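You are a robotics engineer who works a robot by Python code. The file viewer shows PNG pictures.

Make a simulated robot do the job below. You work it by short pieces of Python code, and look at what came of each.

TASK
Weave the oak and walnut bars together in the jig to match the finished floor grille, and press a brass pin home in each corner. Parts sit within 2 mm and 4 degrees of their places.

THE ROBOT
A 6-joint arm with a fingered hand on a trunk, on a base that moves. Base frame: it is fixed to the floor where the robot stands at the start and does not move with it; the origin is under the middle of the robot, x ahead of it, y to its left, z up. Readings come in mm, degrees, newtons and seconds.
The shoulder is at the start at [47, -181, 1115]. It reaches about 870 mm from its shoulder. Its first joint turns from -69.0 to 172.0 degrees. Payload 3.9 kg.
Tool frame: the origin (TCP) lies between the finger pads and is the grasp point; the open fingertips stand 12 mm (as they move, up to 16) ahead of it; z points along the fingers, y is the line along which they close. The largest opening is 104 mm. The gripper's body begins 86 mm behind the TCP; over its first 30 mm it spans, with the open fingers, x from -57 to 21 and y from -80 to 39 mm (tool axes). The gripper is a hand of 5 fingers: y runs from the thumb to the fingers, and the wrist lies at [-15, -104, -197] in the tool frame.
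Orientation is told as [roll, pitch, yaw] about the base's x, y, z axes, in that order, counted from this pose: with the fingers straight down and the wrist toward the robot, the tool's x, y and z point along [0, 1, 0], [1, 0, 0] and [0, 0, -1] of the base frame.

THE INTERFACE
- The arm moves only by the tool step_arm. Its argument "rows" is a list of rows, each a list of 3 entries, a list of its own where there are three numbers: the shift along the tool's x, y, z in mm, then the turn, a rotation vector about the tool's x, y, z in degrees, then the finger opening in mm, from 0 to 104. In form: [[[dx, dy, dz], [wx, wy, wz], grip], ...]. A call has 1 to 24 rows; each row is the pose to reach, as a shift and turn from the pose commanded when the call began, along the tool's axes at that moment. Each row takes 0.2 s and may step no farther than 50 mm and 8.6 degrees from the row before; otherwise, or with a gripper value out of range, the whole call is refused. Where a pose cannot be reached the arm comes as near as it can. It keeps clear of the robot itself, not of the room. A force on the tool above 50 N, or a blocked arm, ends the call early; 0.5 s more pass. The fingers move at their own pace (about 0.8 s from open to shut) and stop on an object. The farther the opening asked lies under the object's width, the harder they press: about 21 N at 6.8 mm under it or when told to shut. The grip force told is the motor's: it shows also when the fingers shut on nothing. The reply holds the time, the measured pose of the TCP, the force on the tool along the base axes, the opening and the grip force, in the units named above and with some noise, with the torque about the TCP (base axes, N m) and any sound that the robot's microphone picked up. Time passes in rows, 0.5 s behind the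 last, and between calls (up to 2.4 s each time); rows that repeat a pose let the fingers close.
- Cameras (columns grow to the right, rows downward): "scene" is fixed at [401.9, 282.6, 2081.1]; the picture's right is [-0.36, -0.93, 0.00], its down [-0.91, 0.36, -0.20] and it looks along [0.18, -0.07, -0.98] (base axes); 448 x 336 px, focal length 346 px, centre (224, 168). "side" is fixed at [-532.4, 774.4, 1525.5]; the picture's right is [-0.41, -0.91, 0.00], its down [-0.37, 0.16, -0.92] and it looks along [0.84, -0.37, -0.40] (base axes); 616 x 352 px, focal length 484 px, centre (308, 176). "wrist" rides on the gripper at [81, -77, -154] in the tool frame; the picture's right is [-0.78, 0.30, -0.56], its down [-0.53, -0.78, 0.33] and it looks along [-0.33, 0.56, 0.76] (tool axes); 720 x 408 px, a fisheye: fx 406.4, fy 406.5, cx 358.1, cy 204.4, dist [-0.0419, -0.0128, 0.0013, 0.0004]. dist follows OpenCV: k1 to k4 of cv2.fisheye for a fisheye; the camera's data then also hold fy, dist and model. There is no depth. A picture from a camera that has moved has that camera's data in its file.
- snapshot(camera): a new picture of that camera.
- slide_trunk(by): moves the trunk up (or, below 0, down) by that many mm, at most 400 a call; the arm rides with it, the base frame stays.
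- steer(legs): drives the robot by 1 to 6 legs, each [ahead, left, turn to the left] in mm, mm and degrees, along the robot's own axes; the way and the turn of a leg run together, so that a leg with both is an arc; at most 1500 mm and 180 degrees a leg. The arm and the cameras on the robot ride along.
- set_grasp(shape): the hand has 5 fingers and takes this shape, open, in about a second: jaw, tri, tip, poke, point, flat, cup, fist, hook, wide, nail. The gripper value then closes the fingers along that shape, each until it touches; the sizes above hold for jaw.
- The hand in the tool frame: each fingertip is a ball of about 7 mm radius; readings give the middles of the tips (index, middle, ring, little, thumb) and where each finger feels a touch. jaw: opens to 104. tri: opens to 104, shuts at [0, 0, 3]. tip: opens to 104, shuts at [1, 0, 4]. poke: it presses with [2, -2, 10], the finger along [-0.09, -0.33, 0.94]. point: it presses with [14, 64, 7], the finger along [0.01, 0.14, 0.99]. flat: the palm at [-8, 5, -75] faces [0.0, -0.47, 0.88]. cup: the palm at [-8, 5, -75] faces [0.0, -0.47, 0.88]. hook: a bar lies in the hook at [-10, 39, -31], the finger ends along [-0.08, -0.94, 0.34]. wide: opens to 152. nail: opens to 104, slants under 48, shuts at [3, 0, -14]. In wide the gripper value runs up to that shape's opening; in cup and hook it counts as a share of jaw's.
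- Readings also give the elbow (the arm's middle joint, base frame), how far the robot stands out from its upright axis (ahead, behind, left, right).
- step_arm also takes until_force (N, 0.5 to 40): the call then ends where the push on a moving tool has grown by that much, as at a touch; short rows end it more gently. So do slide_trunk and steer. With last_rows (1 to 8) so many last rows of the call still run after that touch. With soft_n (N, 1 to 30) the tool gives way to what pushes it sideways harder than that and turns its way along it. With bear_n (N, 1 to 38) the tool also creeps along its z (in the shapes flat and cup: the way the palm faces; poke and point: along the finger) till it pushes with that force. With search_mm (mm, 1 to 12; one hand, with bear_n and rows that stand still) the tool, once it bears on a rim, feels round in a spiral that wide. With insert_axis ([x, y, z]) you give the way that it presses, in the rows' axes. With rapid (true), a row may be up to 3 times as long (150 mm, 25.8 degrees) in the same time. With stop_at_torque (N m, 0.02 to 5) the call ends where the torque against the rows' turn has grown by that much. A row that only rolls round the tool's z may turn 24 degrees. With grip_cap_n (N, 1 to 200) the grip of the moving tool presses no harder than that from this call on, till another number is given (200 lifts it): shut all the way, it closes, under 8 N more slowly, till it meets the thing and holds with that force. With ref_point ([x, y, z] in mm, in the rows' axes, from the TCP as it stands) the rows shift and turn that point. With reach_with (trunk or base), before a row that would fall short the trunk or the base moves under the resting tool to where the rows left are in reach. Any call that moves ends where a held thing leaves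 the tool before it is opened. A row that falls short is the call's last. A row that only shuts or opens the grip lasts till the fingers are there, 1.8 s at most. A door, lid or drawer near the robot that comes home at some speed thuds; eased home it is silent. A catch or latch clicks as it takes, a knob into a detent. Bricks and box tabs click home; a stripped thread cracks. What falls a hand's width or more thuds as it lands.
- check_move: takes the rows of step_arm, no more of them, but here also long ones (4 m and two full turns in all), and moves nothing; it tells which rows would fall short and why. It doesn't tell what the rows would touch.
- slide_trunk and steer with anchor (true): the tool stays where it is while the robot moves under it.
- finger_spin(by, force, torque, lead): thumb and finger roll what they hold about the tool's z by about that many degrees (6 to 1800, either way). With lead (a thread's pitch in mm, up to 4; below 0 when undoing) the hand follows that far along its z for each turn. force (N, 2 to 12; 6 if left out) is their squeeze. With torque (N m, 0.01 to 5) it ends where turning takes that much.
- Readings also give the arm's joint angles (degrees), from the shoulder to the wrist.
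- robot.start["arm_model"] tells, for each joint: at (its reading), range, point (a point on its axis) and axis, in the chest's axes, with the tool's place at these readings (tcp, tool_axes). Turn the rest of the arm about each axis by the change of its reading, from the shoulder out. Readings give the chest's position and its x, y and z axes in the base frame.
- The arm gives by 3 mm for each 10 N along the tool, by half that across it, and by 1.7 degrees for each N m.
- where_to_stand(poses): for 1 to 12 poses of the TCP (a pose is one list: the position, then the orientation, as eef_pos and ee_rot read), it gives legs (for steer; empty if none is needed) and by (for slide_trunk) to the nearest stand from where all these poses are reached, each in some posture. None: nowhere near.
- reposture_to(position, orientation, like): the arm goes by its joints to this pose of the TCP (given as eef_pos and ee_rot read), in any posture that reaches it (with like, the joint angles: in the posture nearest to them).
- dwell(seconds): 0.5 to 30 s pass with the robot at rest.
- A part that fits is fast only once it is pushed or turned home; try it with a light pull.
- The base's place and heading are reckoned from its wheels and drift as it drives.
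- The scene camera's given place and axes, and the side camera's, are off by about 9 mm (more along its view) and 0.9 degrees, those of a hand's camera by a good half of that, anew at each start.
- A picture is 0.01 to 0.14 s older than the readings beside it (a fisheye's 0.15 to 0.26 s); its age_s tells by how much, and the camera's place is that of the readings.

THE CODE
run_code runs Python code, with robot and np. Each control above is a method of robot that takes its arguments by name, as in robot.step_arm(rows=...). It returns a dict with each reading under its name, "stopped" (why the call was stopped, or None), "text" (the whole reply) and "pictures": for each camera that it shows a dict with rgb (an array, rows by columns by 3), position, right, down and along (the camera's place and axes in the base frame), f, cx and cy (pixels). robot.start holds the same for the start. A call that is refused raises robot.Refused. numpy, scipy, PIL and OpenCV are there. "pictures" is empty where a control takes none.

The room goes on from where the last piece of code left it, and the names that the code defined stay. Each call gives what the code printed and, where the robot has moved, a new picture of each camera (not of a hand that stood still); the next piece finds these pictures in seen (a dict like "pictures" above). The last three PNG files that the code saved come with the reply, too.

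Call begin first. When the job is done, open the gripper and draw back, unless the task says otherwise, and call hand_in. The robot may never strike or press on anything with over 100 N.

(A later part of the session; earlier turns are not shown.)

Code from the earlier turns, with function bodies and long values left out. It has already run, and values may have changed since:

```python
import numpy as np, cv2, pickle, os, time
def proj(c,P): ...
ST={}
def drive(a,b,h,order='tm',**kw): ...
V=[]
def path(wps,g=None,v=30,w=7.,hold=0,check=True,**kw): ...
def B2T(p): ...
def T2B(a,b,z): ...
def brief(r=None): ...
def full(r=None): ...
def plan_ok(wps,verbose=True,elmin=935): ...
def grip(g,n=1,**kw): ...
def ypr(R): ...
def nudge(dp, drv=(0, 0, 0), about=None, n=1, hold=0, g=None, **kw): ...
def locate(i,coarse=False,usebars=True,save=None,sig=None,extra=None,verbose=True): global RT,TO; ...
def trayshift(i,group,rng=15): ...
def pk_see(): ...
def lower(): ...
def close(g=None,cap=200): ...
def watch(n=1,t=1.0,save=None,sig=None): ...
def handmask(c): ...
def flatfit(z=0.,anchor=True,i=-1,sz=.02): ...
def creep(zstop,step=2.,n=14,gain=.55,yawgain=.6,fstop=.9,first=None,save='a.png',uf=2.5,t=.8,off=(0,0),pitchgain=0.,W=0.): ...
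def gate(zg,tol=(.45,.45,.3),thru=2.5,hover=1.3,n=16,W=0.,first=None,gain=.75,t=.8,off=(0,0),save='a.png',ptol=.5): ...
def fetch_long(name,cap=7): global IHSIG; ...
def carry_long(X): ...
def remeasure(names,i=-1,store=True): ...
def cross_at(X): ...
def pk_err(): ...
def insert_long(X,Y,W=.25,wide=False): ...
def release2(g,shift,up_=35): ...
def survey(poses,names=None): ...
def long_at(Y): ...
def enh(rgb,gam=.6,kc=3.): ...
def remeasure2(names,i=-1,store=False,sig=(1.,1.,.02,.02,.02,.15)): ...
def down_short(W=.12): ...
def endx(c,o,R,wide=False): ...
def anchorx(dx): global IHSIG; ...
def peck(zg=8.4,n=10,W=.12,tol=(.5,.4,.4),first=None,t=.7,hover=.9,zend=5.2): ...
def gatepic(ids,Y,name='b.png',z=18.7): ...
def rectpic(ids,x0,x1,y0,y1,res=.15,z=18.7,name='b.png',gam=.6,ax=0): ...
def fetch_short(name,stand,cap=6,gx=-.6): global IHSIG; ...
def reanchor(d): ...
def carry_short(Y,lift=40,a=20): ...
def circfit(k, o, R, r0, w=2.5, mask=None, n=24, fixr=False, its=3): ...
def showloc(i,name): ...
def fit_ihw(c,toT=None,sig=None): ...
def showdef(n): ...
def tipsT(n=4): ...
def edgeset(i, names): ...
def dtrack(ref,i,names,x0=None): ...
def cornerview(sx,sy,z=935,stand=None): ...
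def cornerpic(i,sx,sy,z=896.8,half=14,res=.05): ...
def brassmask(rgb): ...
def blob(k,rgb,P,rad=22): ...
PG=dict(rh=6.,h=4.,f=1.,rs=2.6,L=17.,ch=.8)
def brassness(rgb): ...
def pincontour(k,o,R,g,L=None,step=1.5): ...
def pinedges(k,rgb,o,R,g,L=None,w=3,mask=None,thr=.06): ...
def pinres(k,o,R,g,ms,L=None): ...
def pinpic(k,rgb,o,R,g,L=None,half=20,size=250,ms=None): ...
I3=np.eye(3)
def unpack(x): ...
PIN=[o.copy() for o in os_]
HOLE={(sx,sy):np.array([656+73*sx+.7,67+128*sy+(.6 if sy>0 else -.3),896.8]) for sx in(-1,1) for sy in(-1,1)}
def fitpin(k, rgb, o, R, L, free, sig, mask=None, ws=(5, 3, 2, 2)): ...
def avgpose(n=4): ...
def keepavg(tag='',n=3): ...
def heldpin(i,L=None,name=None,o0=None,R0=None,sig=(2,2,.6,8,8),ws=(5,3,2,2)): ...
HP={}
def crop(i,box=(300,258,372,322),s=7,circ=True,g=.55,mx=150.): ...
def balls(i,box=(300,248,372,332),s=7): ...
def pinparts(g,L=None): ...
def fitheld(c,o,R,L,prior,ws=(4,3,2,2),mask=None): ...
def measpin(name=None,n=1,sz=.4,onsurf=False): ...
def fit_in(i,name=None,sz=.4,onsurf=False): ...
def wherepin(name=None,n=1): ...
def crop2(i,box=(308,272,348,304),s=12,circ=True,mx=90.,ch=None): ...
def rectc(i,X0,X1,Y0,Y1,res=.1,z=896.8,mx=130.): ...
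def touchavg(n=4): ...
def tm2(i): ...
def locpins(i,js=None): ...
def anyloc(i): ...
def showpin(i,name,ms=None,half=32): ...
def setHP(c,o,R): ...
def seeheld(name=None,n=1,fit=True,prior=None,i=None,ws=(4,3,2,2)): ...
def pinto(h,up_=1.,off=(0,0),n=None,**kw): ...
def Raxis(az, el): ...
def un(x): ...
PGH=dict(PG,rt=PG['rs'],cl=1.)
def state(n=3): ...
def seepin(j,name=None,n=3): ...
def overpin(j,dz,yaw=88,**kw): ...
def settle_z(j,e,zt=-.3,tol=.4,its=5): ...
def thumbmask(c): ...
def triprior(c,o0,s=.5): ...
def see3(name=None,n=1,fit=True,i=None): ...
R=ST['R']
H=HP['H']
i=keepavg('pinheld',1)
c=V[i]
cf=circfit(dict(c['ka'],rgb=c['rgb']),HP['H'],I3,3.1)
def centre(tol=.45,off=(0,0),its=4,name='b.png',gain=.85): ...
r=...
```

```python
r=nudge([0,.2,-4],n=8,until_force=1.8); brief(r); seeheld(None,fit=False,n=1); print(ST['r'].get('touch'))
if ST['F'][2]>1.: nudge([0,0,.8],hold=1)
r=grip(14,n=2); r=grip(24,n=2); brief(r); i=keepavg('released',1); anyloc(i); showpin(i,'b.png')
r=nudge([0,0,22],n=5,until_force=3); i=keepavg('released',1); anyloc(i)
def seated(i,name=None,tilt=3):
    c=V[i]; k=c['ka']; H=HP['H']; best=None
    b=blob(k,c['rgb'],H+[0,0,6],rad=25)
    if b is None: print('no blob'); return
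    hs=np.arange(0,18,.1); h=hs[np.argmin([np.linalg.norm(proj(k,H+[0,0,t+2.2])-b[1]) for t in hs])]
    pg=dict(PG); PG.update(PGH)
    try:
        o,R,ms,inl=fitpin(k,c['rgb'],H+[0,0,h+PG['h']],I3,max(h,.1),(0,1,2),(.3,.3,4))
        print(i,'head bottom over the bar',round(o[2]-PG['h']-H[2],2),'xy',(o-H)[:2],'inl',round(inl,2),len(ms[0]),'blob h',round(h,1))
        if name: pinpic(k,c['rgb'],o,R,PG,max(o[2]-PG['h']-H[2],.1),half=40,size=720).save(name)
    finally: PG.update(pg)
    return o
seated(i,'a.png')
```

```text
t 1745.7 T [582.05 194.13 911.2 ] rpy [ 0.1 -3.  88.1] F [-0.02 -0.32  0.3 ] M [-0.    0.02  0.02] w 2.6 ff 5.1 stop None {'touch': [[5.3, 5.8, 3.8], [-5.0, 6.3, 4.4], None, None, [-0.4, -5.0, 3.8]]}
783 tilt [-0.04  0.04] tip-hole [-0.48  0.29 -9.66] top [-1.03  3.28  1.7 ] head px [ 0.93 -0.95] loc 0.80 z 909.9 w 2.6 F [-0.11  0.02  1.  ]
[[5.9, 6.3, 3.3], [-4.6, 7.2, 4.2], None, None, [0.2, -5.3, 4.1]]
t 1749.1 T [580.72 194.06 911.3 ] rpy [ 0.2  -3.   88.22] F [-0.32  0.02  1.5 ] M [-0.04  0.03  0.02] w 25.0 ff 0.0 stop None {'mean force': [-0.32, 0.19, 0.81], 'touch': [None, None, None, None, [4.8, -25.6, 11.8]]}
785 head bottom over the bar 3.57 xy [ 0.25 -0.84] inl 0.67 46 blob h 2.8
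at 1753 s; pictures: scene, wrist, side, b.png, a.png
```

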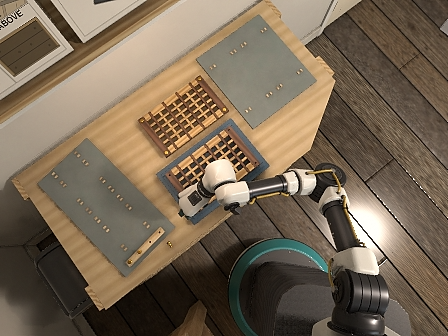

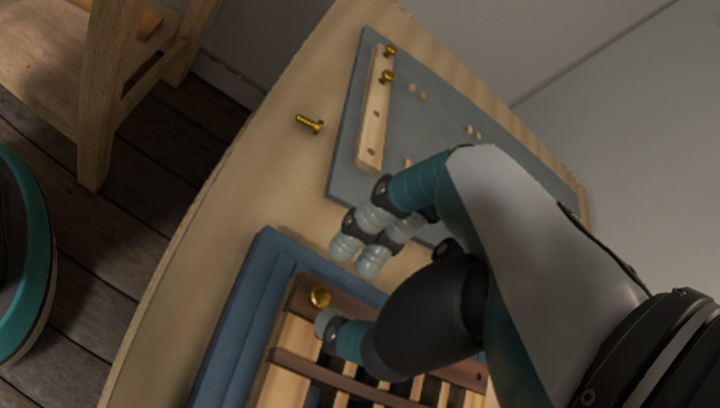

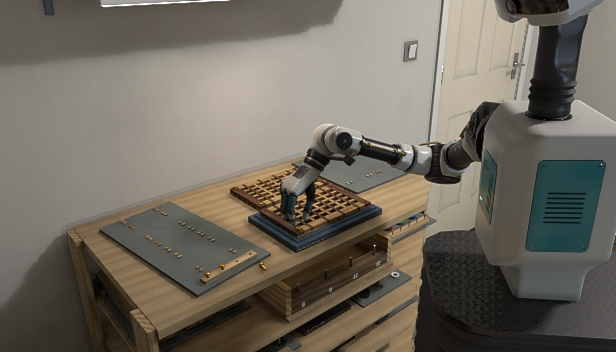

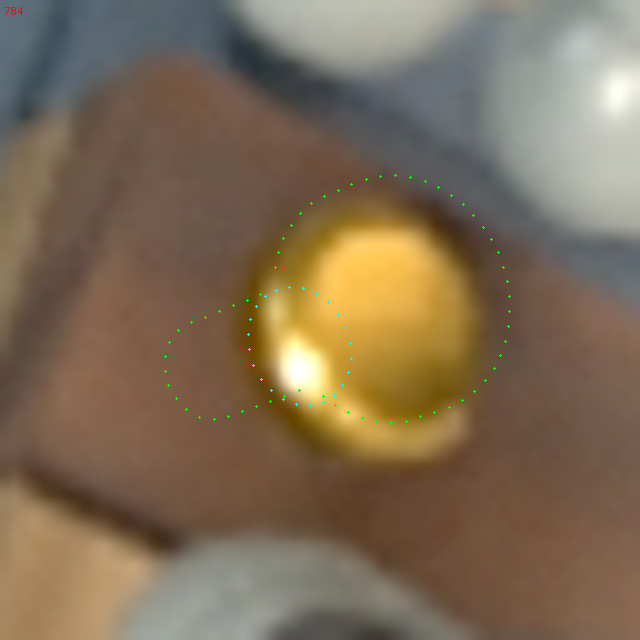

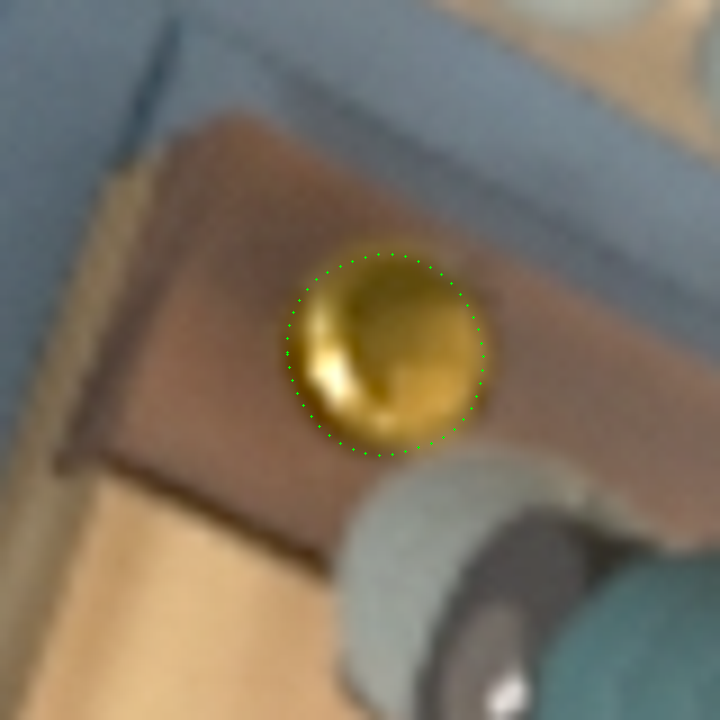

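```python
open('h51.py','w').write('''
def approach(j):
    p=B2T(ST['p']); 
    if p[2]<935: nudge([0,0,940-p[2]],n=3)
    grip(22); overpin(j,45); overpin(j,13,v=10); e=seepin(j,'b.png')
    if np.hypot(e[0],e[1])>2.5: nudge(-e+[0,0,12],n=2,hold=1); e=seepin(j,'b.png',n=2)
    nudge(-e+[0,0,2.],n=5,until_force=2,hold=1); e=seepin(j,'b.png',n=2)
    for s in range(6):
        if ST['r'].get('touch') or ST['F'][2]>.8: break
        nudge([-.7*e[0],-.7*e[1],-.9],hold=1); e=seepin(j,'b.png',n=2)
    zc=e[2]+.3*ST['F'][2]; print('first contact at',round(zc,2)); zt=float(np.clip(zc+.6,-.7,.2))
    return settle_z(j,e,zt),zt
def closepin(j):
    grip(14,n=2,grip_cap_n=5); r=grip(0,n=6,grip_cap_n=5); i=keepavg('pinheld',2); c=V[i]; t=ST['r'].get('touch'); print('F',ST['F'],'w',c['w'],t)
    setHP(c,PIN[j].copy(),I3); HP['H']=np.r_[PIN[j][:2],876.45]; HP['o0']=HP['o'].copy(); c['inl']=0; showpin(i,'b.png')
    if not(t and t[0] and t[1] and t[4]): print('NOT THREE TOUCHES'); return False
    r=nudge([0,0,5],n=3,until_force=4); r=nudge([0,0,22],n=6,until_force=4); brief(r)
    i=keepavg('pinheld',2); V[i]['inl']=0; see3('a.png',i=i); HP['o0']=HP['o'].copy(); return True
'''); exec(open('h51.py').read())
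PIN[2][:2]+=[-.3,1.3]; e,zt=approach(2)
if abs(e[2]-zt)<.5 and np.hypot(e[0],e[1])<.9: closepin(2)
```

```text
786 pin 2 [587.28 430.07 889.25] n 48 0.62 pinch-pin [-1.48  0.13 13.95] z 905.8 F [ 0.01 -0.02  0.07] touch None
787 pin 2 [586.85 428.95 889.25] n 50 0.66 pinch-pin [-0.81  0.35  1.07] z 892.9 F [0.   0.11 0.03] touch None
788 pin 2 [587.5  428.19 889.25] n 48 0.65 pinch-pin [ 0.14 -0.5  -0.03] z 891.8 F [-0.14  0.04  0.28] touch None
789 pin 2 [586.33 428.76 889.25] n 53 0.62 pinch-pin [ 0.71  0.16 -0.63] z 891.2 F [-0.32 -0.03  0.19] touch None
790 pin 2 [587.21 429.3  889.25] n 50 0.64 pinch-pin [-0.51 -0.06 -0.36] z 891.5 F [ 0.35 -0.08  1.98] touch [None, None, None, None, [4.3, -22.6, 11.7]]
first contact at 0.23
791 pin 2 [586.61 428.86 889.25] n 50 0.66 pinch-pin [-0.13 -0.06 -0.6 ] z 891.2 F [ 0.03 -0.05  0.58] touch [None, None, None, None, [4.0, -22.7, 12.4]]
792 pin 2 [586.34 428.67 889.25] n 50 0.52 pinch-pin [-0.    0.22 -0.83] z 891.0 F [0.05 0.12 0.38] touch None
793 pin 2 [586.72 428.8  889.25] n 47 0.55 pinch-pin [-0.58 -0.4   1.5 ] z 893.3 F [-0.22  0.21  0.21] touch None
794 pin 2 [587.13 429.54 889.25] n 47 0.68 pinch-pin [0.23 0.52 0.21] z 892.0 F [ 0.05  0.1  -0.28] touch None
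F [0.17 0.24 0.4 ] w 4.5 [[5.7, 3.9, 4.2], [-4.1, 4.8, 2.5], None, None, [0.7, -6.2, 2.6]]
t 1784.6 T [584.64 426.1  918.6 ] rpy [ 0.   -2.7  87.57] F [ 1.12  0.07 -0.3 ] M [0.01 0.03 0.03] w 4.4 ff 4.1 stop None {'touch': [[5.7, 4.7, 4.3], [-3.9, 4.6, 3.8], None, None, [1.4, -5.6, 2.9]]}
796 tilt [-0.24 -4.76] tip-hole [ 0.02 -1.35 17.8 ] top [-0.46  2.14  3.07] fit 0.96 n23 loc 0.00 z 918.4 w 4.4 F [-0.07  0.06  0.04]
    touch [[5.4, 5.1, 3.7], [-4.2, 5.2, 4.2], [1.6, -6.2, 3.4]]
at 1786 s; pictures: scene, wrist, side, b.png, a.png
```

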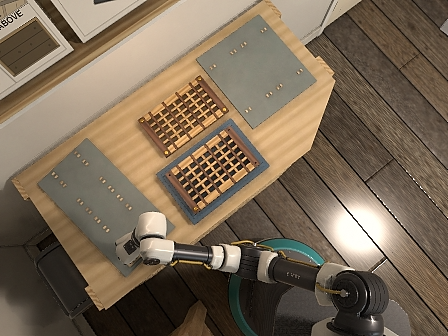

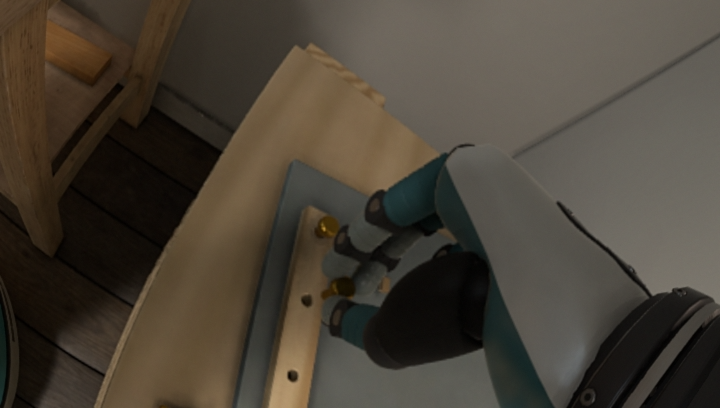

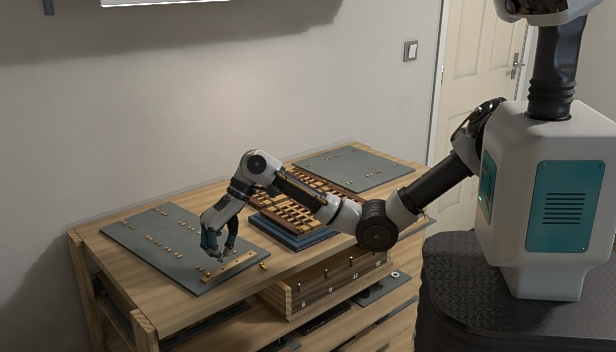

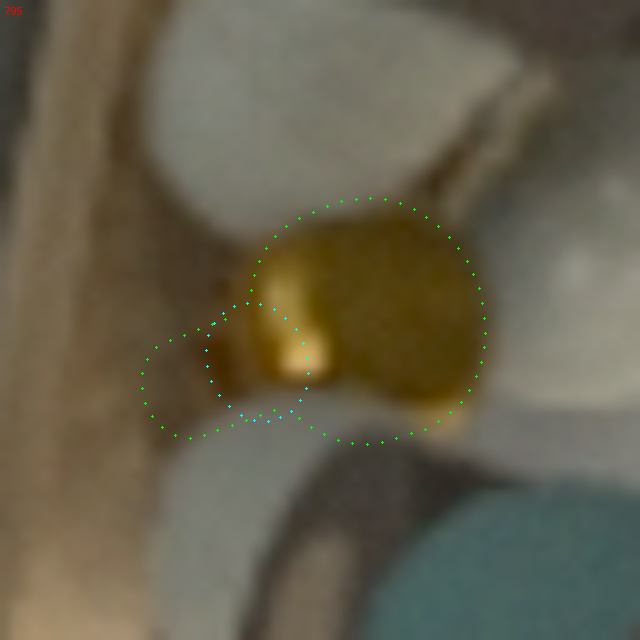

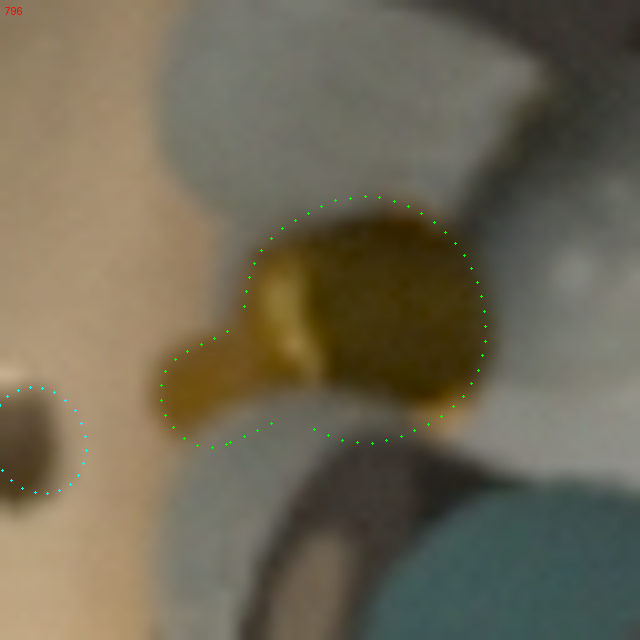

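```python
open('h52.py','w').write('''
def tohole(s,via=None):
    HP['where']='jig'; HP['H']=HOLE[s].copy(); H=HP['H']; R=ST['R']; p=B2T(ST['p'])
    if p[2]<936: nudge([0,0,938-p[2]],n=3)
    wps=[(T2B(*v),R) for v in (via or [])]+[(T2B(H[0]+1,H[1]-2,938),R),(T2B(H[0]+2,H[1]-1,932),R)]
    if not plan_ok(wps): raise RuntimeError('plan')
    path(wps,v=14); return lookhole()
def lookhole():
    i=keepavg('pinheld',1); k=locate(i,coarse=True); anyloc(i); c=V[i]
    cf=circfit(dict(c['ka'],rgb=c['rgb']),HP['H'],I3,3.1); print('hole',cf)
    if cf and cf[2]>=14 and abs(cf[1]-3.12)<.25: HP['H'][:2]+=cf[0]
    else: print('HOLE NOT FITTED')
    seeheld('b.png',i=i,fit=False); keep_=dict(HP); see3('a.png',i=i); HP['new']=(HP['o'].copy(),HP['R'].copy()); setHP(c,c['pa']+c['Ra']@keep_['o'],c['Ra']@keep_['R']); return i
'''); exec(open('h52.py').read())
i=tohole((1,1))
```

```text
locate 797 d [-1.41 -2.01 -0.06  0.11 -0.03 -0.13] n 22 272 inl 0.77 sd [0.07 0.05 0.21 0.05]
hole (array([-0.56, -0.23]), np.float64(3.040414239105197), 23, 24)
797 tilt [-0.1  -4.84] tip-hole [ 6.4  -3.4   8.79] top [-0.46  2.14  3.07] head px [0.22 0.25] loc 0.77 z 929.7 w 4.4 F [-0.05  0.02 -0.4 ]
797 tilt [ 0.68 -4.68] tip-hole [ 6.5  -3.22  8.8 ] top [-0.63  2.04  3.05] fit 0.88 n24 loc 0.77 z 929.7 w 4.4 F [-0.05  0.02 -0.4 ]
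    touch [[5.6, 4.8, 4.1], [-3.9, 4.8, 4.1], [1.4, -5.4, 3.2]]
at 1793 s; pictures: scene, wrist, side, b.png, a.png
```

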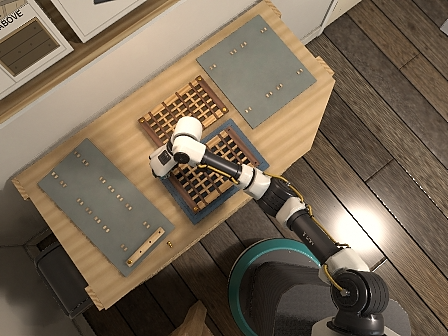

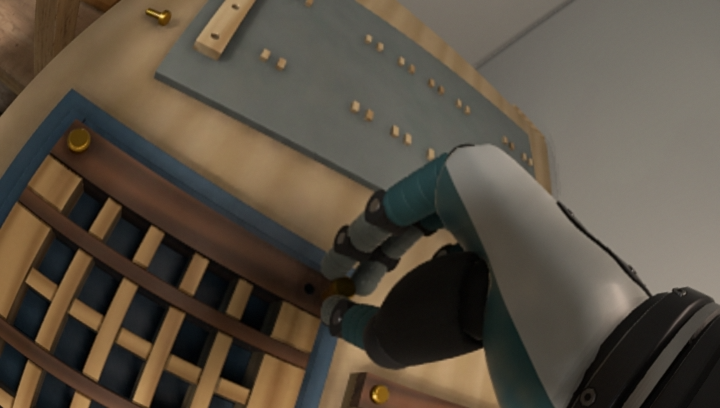

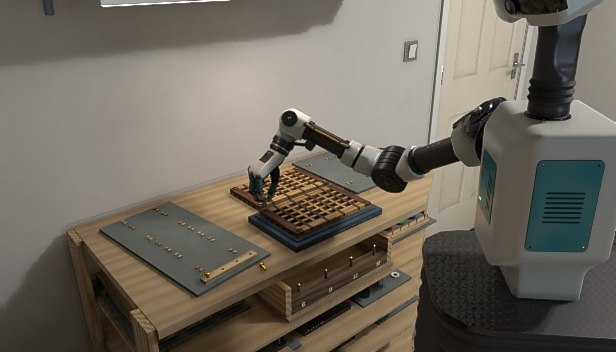

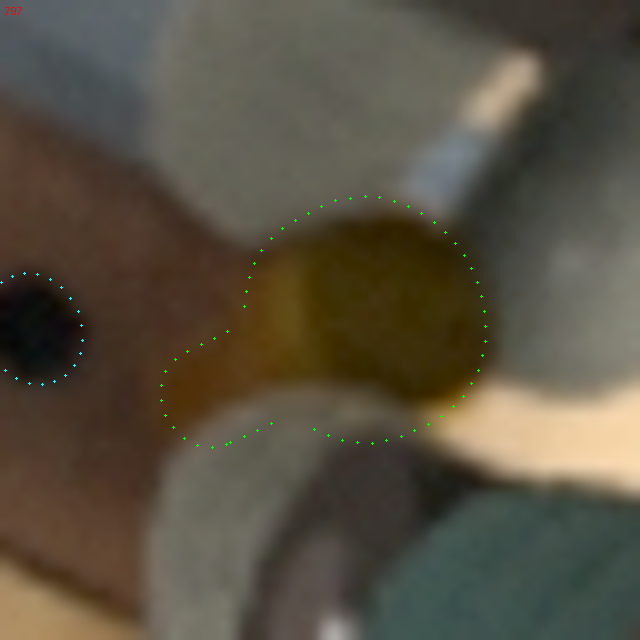

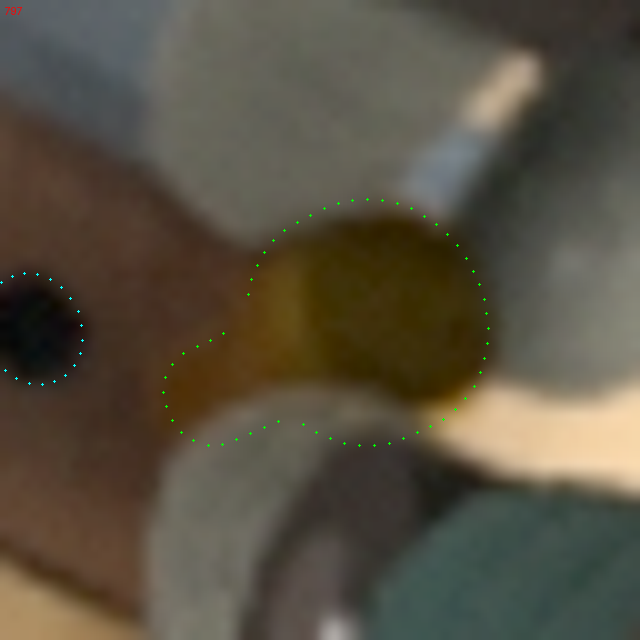

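```python
pinto(4,up_=.85,hold=1); seeheld('b.png',fit=False); pinto(2,up_=0,hold=1); seeheld('b.png',fit=False)
if centre():
    r=nudge([0,0,HP['H'][2]-HP['tip'][2]-6],n=14,until_force=2.); brief(r); seeheld('a.png',fit=False,n=2); print(ST['r'].get('touch'))
```

```text
798 tilt [ 0.17 -0.81] tip-hole [-0.26 -0.31  4.56] top [-0.46  2.14  3.07] head px [0.35 0.09] loc 0.78 z 925.6 w 4.4 F [-0.33  0.31 -0.05]
799 tilt [ 0.18 -0.81] tip-hole [-0.4  -0.08  1.31] top [-0.46  2.14  3.07] head px [0.19 0.15] loc 0.79 z 922.3 w 4.4 F [-0.45 -0.14  0.22]
t 1799.7 T [727.37 195.74 915.3 ] rpy [ 3.9  -2.7  87.42] F [-0.43 -0.25 -0.9 ] M [-0.01  0.06  0.  ] w 4.8 ff 3.5 stop None {'touch': [[6.4, 3.9, 4.3], [-4.2, 4.7, 4.1], None, None, [0.9, -6.3, 3.2]]}
800 tilt [ 0.2 -0.9] tip-hole [-0.33  0.34 -5.69] top [-0.46  2.14  3.07] head px [0.58 0.51] loc 0.74 z 915.3 w 4.9 F [ 0.   -0.18 -0.46]
[[6.3, 3.9, 4.4], [-4.3, 4.9, 3.9], None, None, [1.3, -6.3, 3.2]]
at 1801 s; pictures: scene, wrist, side, b.png, a.png
```

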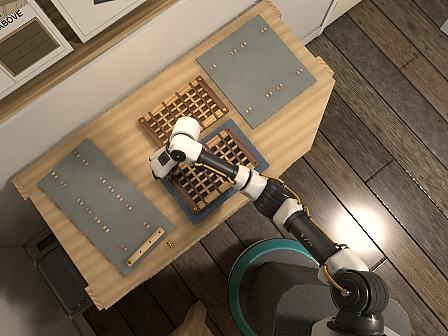

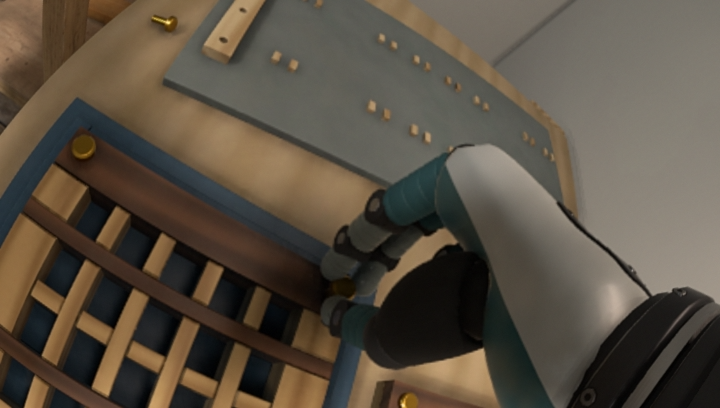

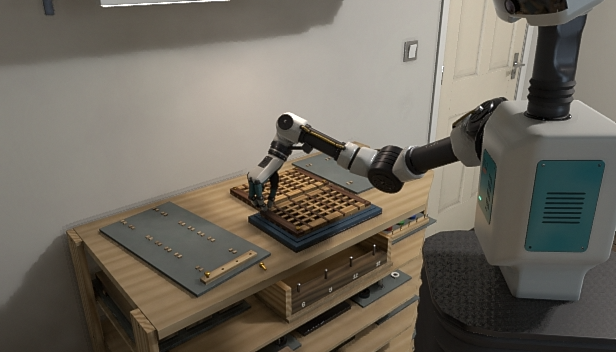

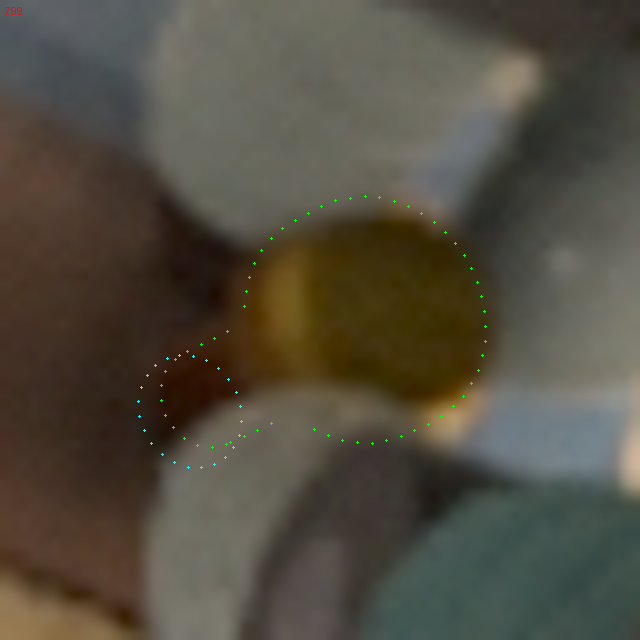

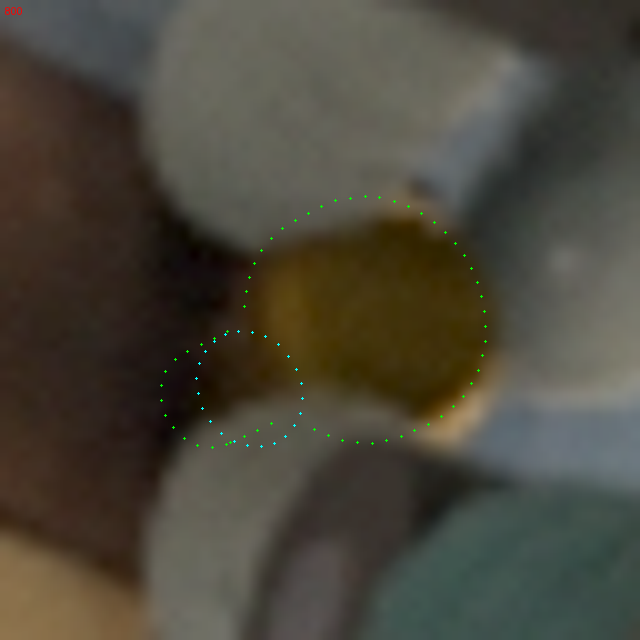

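```python
open('h53.py','w').write('''
def finish(dxy=(0,0),depth=10.3):
    d=HP['H']-HP['tip']; r=nudge([.7*d[0]+dxy[0],.7*d[1]+dxy[1],d[2]-depth],n=9,until_force=1.8); brief(r); seeheld('b.png',fit=False,n=1); print(ST['r'].get('touch'))
    if HP['H'][2]-HP['tip'][2]<7.5: print('NOT DEEP'); return False
    if ST['F'][2]>.7: nudge([0,0,1.],hold=1)
    r=grip(12,n=2); r=grip(20,n=2); brief(r)
    r=nudge([0,0,24],n=5,until_force=3); i=keepavg('released',1); anyloc(i); seated(i,'a.png'); return True
'''); exec(open('h53.py').read())
finish((0,-.4))
```

```text
t 1803.3 T [728.27 192.28 911.8 ] rpy [ 3.9  -2.7  87.44] F [ 0.6   1.16 -0.5 ] M [0.   0.   0.01] w 5.3 ff 3.5 stop None {'touch': [[5.4, 5.3, 4.0], [-4.9, 5.5, 4.7], None, None, [0.9, -5.7, 3.3]]}
801 tilt [ 0.12 -0.81] tip-hole [ -0.65  -0.87 -10.48] top [-0.46  2.14  3.07] head px [ 0.47 -1.05] loc 0.67 z 910.5 w 5.3 F [ 0.79  0.28 -0.22]
[[6.3, 4.8, 4.3], [-3.8, 5.2, 4.3], None, None, [0.8, -5.9, 3.3]]
t 1806.4 T [728.42 192.31 911.7 ] rpy [ 3.9  -2.7  87.45] F [-0.28  0.88 -0.6 ] M [ 0.04 -0.04  0.  ] w 19.9 ff 0.1 stop None {'mean force': [-0.08, 0.34, 0.36]}
802 head bottom over the bar 4.05 xy [ 0.16 -0.45] inl 0.79 38 blob h 4.2
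at 1809 s; pictures: scene, wrist, side, b.png, a.png
```

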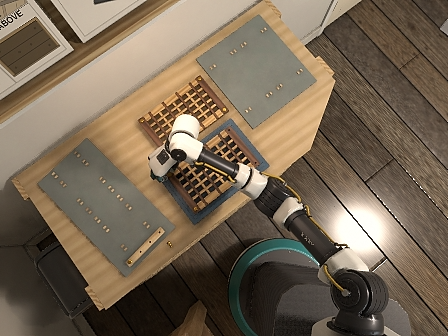

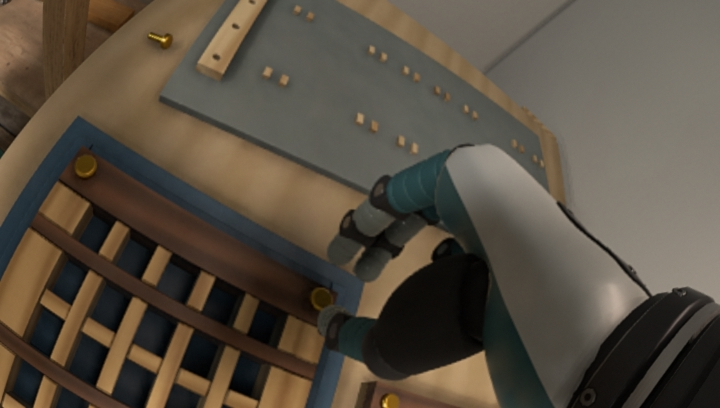

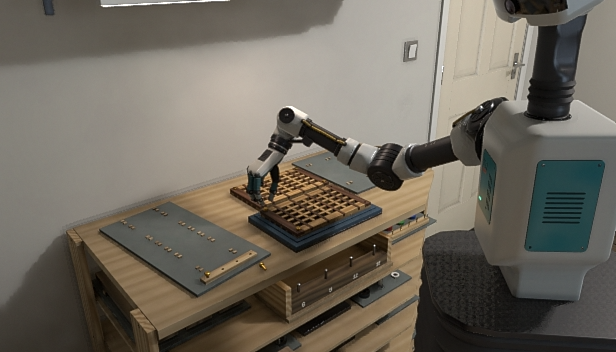

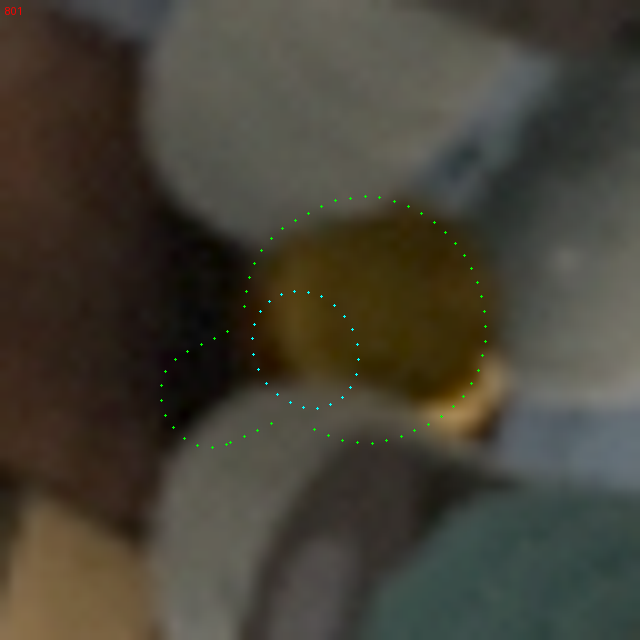

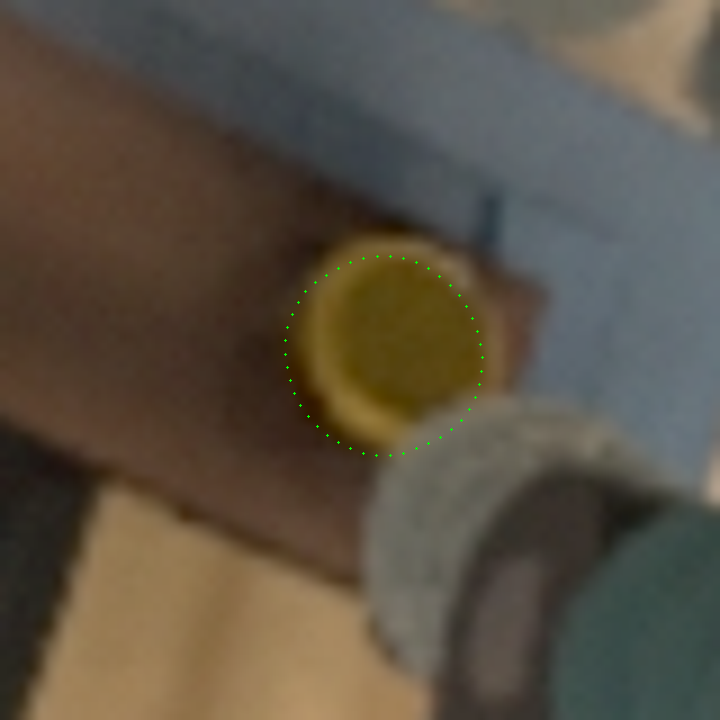

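```python
nudge([0,0,14],n=2); PIN[3][:2]+=[1,2.5]; e,zt=approach(3)
if abs(e[2]-zt)<.5 and np.hypot(e[0],e[1])<.9: closepin(3)
```

```text
803 pin 3 [579.26 470.18 889.25] n 48 0.81 pinch-pin [ 0.28  1.09 12.57] z 904.4 F [0.11 0.25 0.22] touch None
804 pin 3 [578.84 470.37 889.25] n 49 0.61 pinch-pin [0.79 0.64 1.86] z 893.7 F [0.14 0.46 0.14] touch None
805 pin 3 [579.22 470.42 889.25] n 46 0.57 pinch-pin [ 0.09 -0.24  2.5 ] z 894.3 F [-0.06 -0.09  0.23] touch None
806 pin 3 [578.29 469.72 889.25] n 50 0.76 pinch-pin [ 1.69  1.18 -1.4 ] z 890.4 F [-0.29  0.11 -0.07] touch None
807 pin 3 [579.03 470.99 889.25] n 48 0.65 pinch-pin [-1.17 -0.94 -0.57] z 891.2 F [ 0.55 -0.19  1.77] touch [None, None, None, None, [3.6, -22.1, 11.7]]
first contact at -0.04
808 pin 3 [578.08 471.44 889.25] n 50 0.52 pinch-pin [-0.64 -0.38  0.23] z 892.0 F [-0.08 -0.05  0.09] touch None
F [-0.07  0.23  0.65] w 4.9 [[4.0, 4.9, 4.2], [-5.8, 4.9, 4.4], None, None, [-1.5, -4.9, 3.9]]
t 1833.7 T [578.71 467.74 919.2 ] rpy [ 0.   -3.2  87.93] F [ 0.02  0.32 -0.2 ] M [ 0.01 -0.04 -0.03] w 4.6 ff 3.5 stop None {'touch': [[4.2, 5.1, 4.5], [-6.4, 5.4, 3.7], None, None, [-1.7, -5.1, 1.8]]}
810 tilt [0.22 2.92] tip-hole [ 2.07 -0.77 18.38] top [-2.43  2.92  3.01] fit 0.93 n29 loc 0.00 z 918.9 w 3.4 F [0.14 0.09 0.03]
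    touch [[4.1, 5.4, 4.1], [-6.3, 5.6, 4.6], [-0.5, -5.0, 4.1]]
at 1835 s; pictures: scene, wrist, side, b.png, a.png
```

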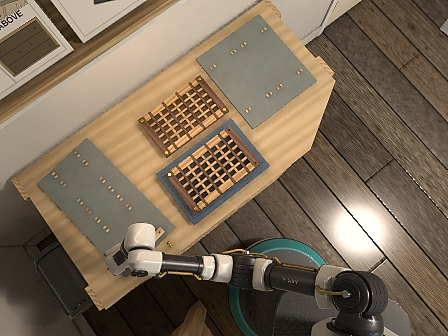

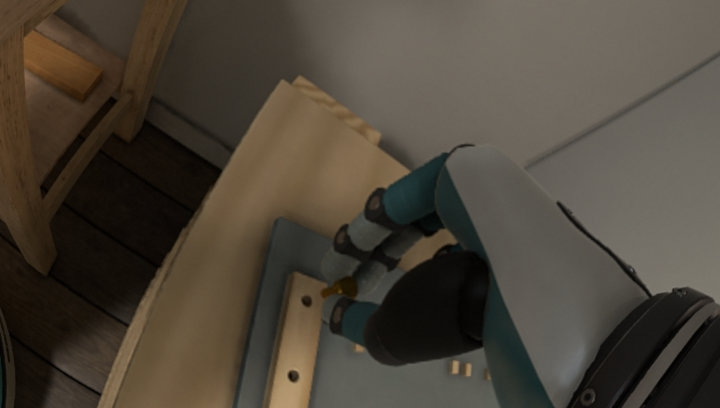

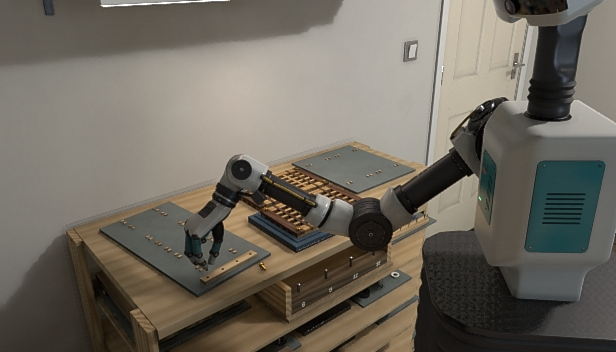

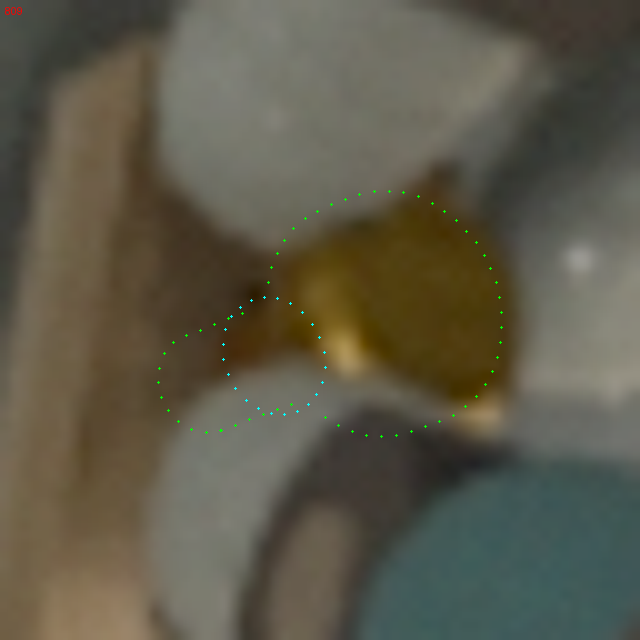

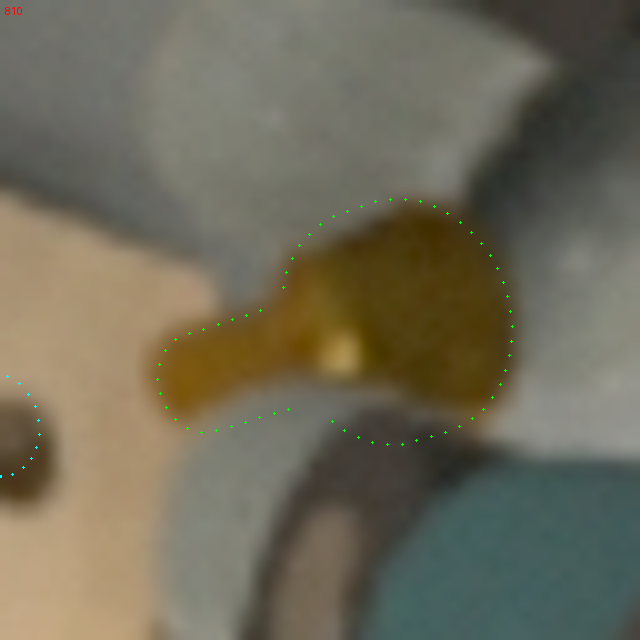

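```python
nudge([0,0,25],n=3); R=ST['R']; path([(T2B(660,250,948),R)],v=20); drive(93,-183,44); full(); print(ST['r'].get('touch'))
i=keepavg('pinheld',1); locate(i,coarse=True); i=tohole((1,-1))
```

```text
t 1841.6 T [728.46 -58.56 949.3 ] rpy [ 0.1  -3.4  88.03] F [ 0.21 -0.52 -0.3 ] M [0.08 0.02 0.02] w 6.1 ff 3.2 stop None {'touch': [[4.2, 5.0, 4.1], [-6.8, 6.0, 3.5], None, None, [-0.5, -4.7, 3.0]]}
  q [33.3, 34.1, 0.0, 92.4, 60.8, -91.2, -34.7] base [  95.42 -181.5    43.63] cz 1240.0 elbow [ 485.31 -320.77 1019.8 ]
[[4.2, 5.0, 4.1], [-6.8, 6.0, 3.5], None, None, [-0.5, -4.7, 3.0]]
locate 811 d [ 1.42  0.34 -0.14  0.07  0.02 -0.39] n 37 696 inl 0.94 sd [0.04 0.08 0.09 0.03]
locate 812 d [ 0.27  0.59  0.65  0.13 -0.05 -0.04] n 34 617 inl 0.94 sd [0.04 0.08 0.08 0.03]
hole (array([-0.08, -0.16]), np.float64(3.0351752545215525), 24, 24)
812 tilt [0.39 2.95] tip-hole [ 4.9   1.61 11.82] top [-2.43  2.92  3.01] head px [ 0.19 -0.1 ] loc 0.94 z 932.7 w 5.1 F [ 0.13 -0.14  0.13]
812 tilt [-0.06  1.42] tip-hole [ 5.5   1.52 11.81] top [-2.46  3.    3.01] fit 1.00 n28 loc 0.94 z 932.7 w 5.1 F [ 0.13 -0.14  0.13]
    touch [[4.9, 5.5, 4.1], [-6.2, 5.6, 4.0], [-1.0, -5.1, 2.2]]
at 1844 s; pictures: scene, wrist, side, b.png, a.png
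```

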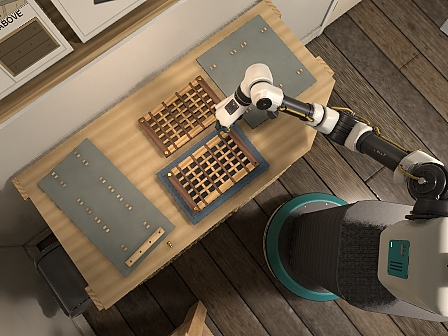

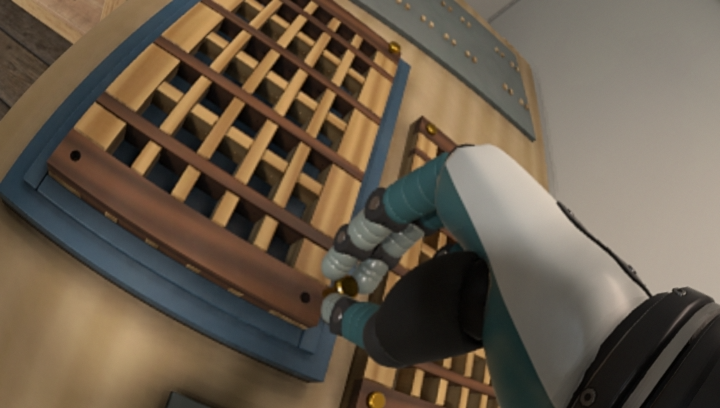

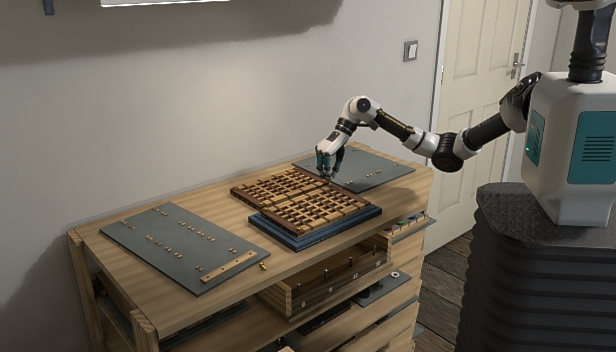

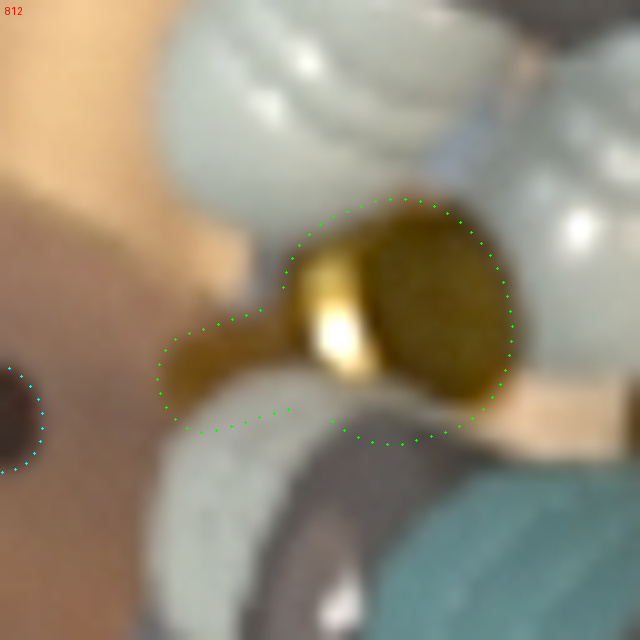

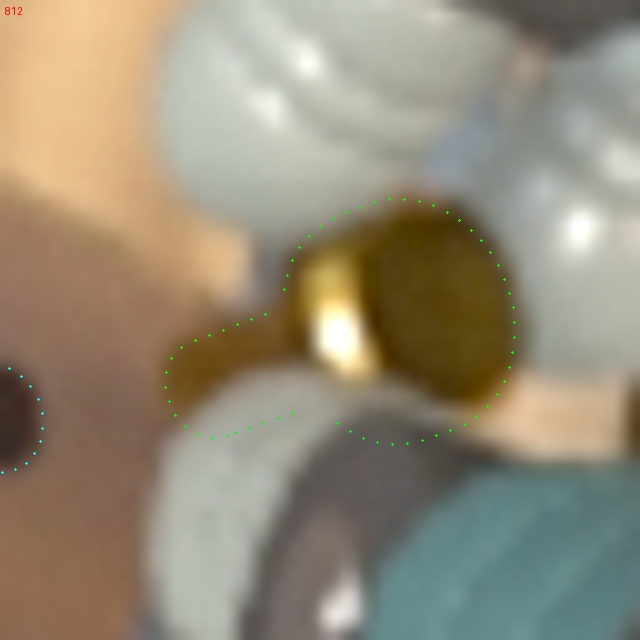

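```python
HP['o'],HP['R']=HP['new']; c=V[i]; setHP(c,c['pa']+c['Ra']@HP['o'],c['Ra']@HP['R'])
pinto(4,up_=.9,hold=1); seeheld('b.png',fit=False); pinto(2,up_=0,hold=1); seeheld('b.png',fit=False)
if centre():
    r=nudge([0,0,HP['H'][2]-HP['tip'][2]-6],n=14,until_force=2.); brief(r); seeheld('a.png',fit=False,n=2); print(ST['r'].get('touch'))
```

```text
813 tilt [0.13 0.18] tip-hole [-0.89 -1.05  2.91] top [-2.46  3.    3.01] head px [-0.02 -0.25] loc 0.95 z 923.7 w 5.1 F [-0.    0.25 -0.17]
814 tilt [0.13 0.17] tip-hole [-0.38  0.64  2.16] top [-2.46  3.    3.01] head px [-0.02 -0.29] loc 0.93 z 923.0 w 5.1 F [-0.1   0.1  -0.35]
815 tilt [0.12 0.17] tip-hole [-0.37  0.62  2.18] top [-2.46  3.    3.01] head px [-0.01 -0.21] loc 0.93 z 923.0 w 5.1 F [-0.4  -0.12 -0.1 ]
816 tilt [0.11 0.18] tip-hole [ 0.49 -0.25  2.23] top [-2.46  3.    3.01] head px [-0.   -0.14] loc 0.94 z 923.0 w 5.1 F [ 0.11  0.01 -0.11]
817 tilt [0.11 0.18] tip-hole [ 0.46 -0.23  2.2 ] top [-2.46  3.    3.01] head px [ 0.   -0.14] loc 0.95 z 923.0 w 5.1 F [-0.18 -0.11 -0.23]
818 tilt [0.1  0.17] tip-hole [-0.33  0.51  2.39] top [-2.46  3.    3.01] head px [-0.03 -0.27] loc 0.94 z 923.2 w 5.1 F [-0.19 -0.54 -0.13]
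at 1854 s; pictures: scene, wrist, side, b.png
```

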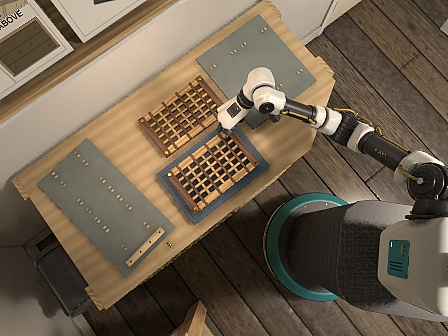

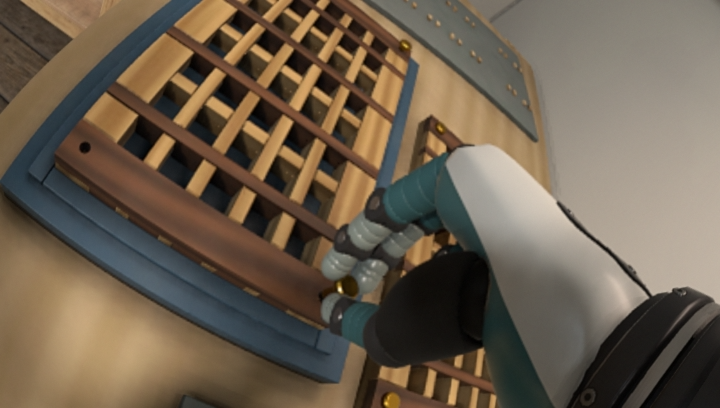

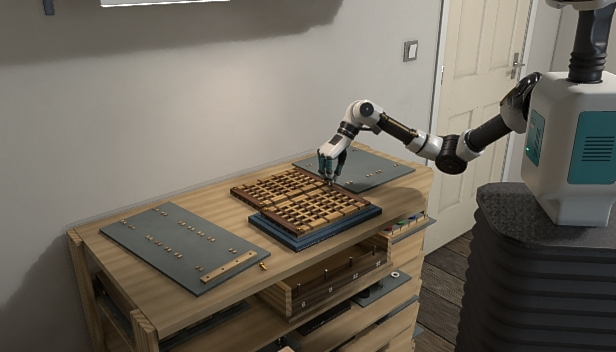

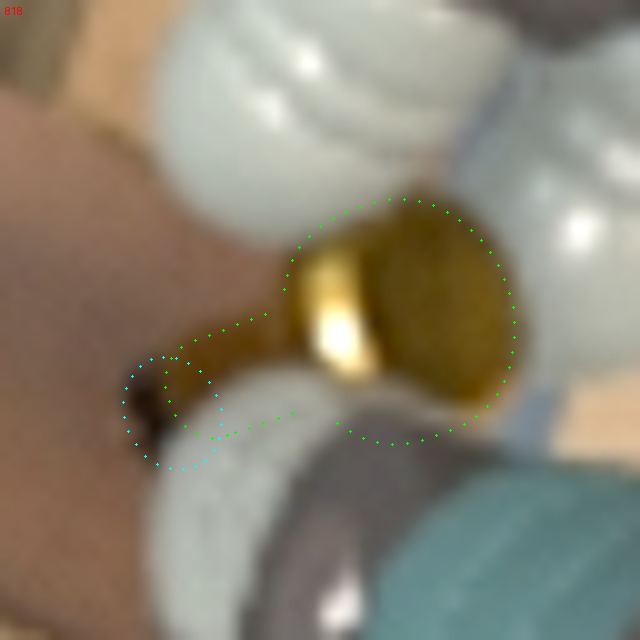

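```python
r=nudge([.15,-.25,HP['H'][2]-HP['tip'][2]-6],n=14,until_force=2.); brief(r); seeheld('a.png',fit=False,n=2); print(ST['r'].get('touch'))
```

```text
t 1857.3 T [726.14 -62.44 917.4 ] rpy [-1.2  -3.5  87.79] F [-0.51  0.33  0.5 ] M [-0.02 -0.    0.  ] w 5.1 ff 3.9 stop None {'touch': [[4.7, 4.9, 3.8], [-6.1, 5.9, 3.7], None, None, [-1.0, -4.5, 2.8]]}
819 tilt [0.13 0.21] tip-hole [-0.28 -0.25 -5.22] top [-2.46  3.    3.01] head px [-0.08 -0.17] loc 0.93 z 915.6 w 5.1 F [ 0.03 -0.07 -0.14]
[[6.1, 5.3, 4.0], [-6.4, 5.5, 3.3], None, None, [-1.2, -4.9, 2.6]]
at 1859 s; pictures: scene, wrist, side, a.png
```

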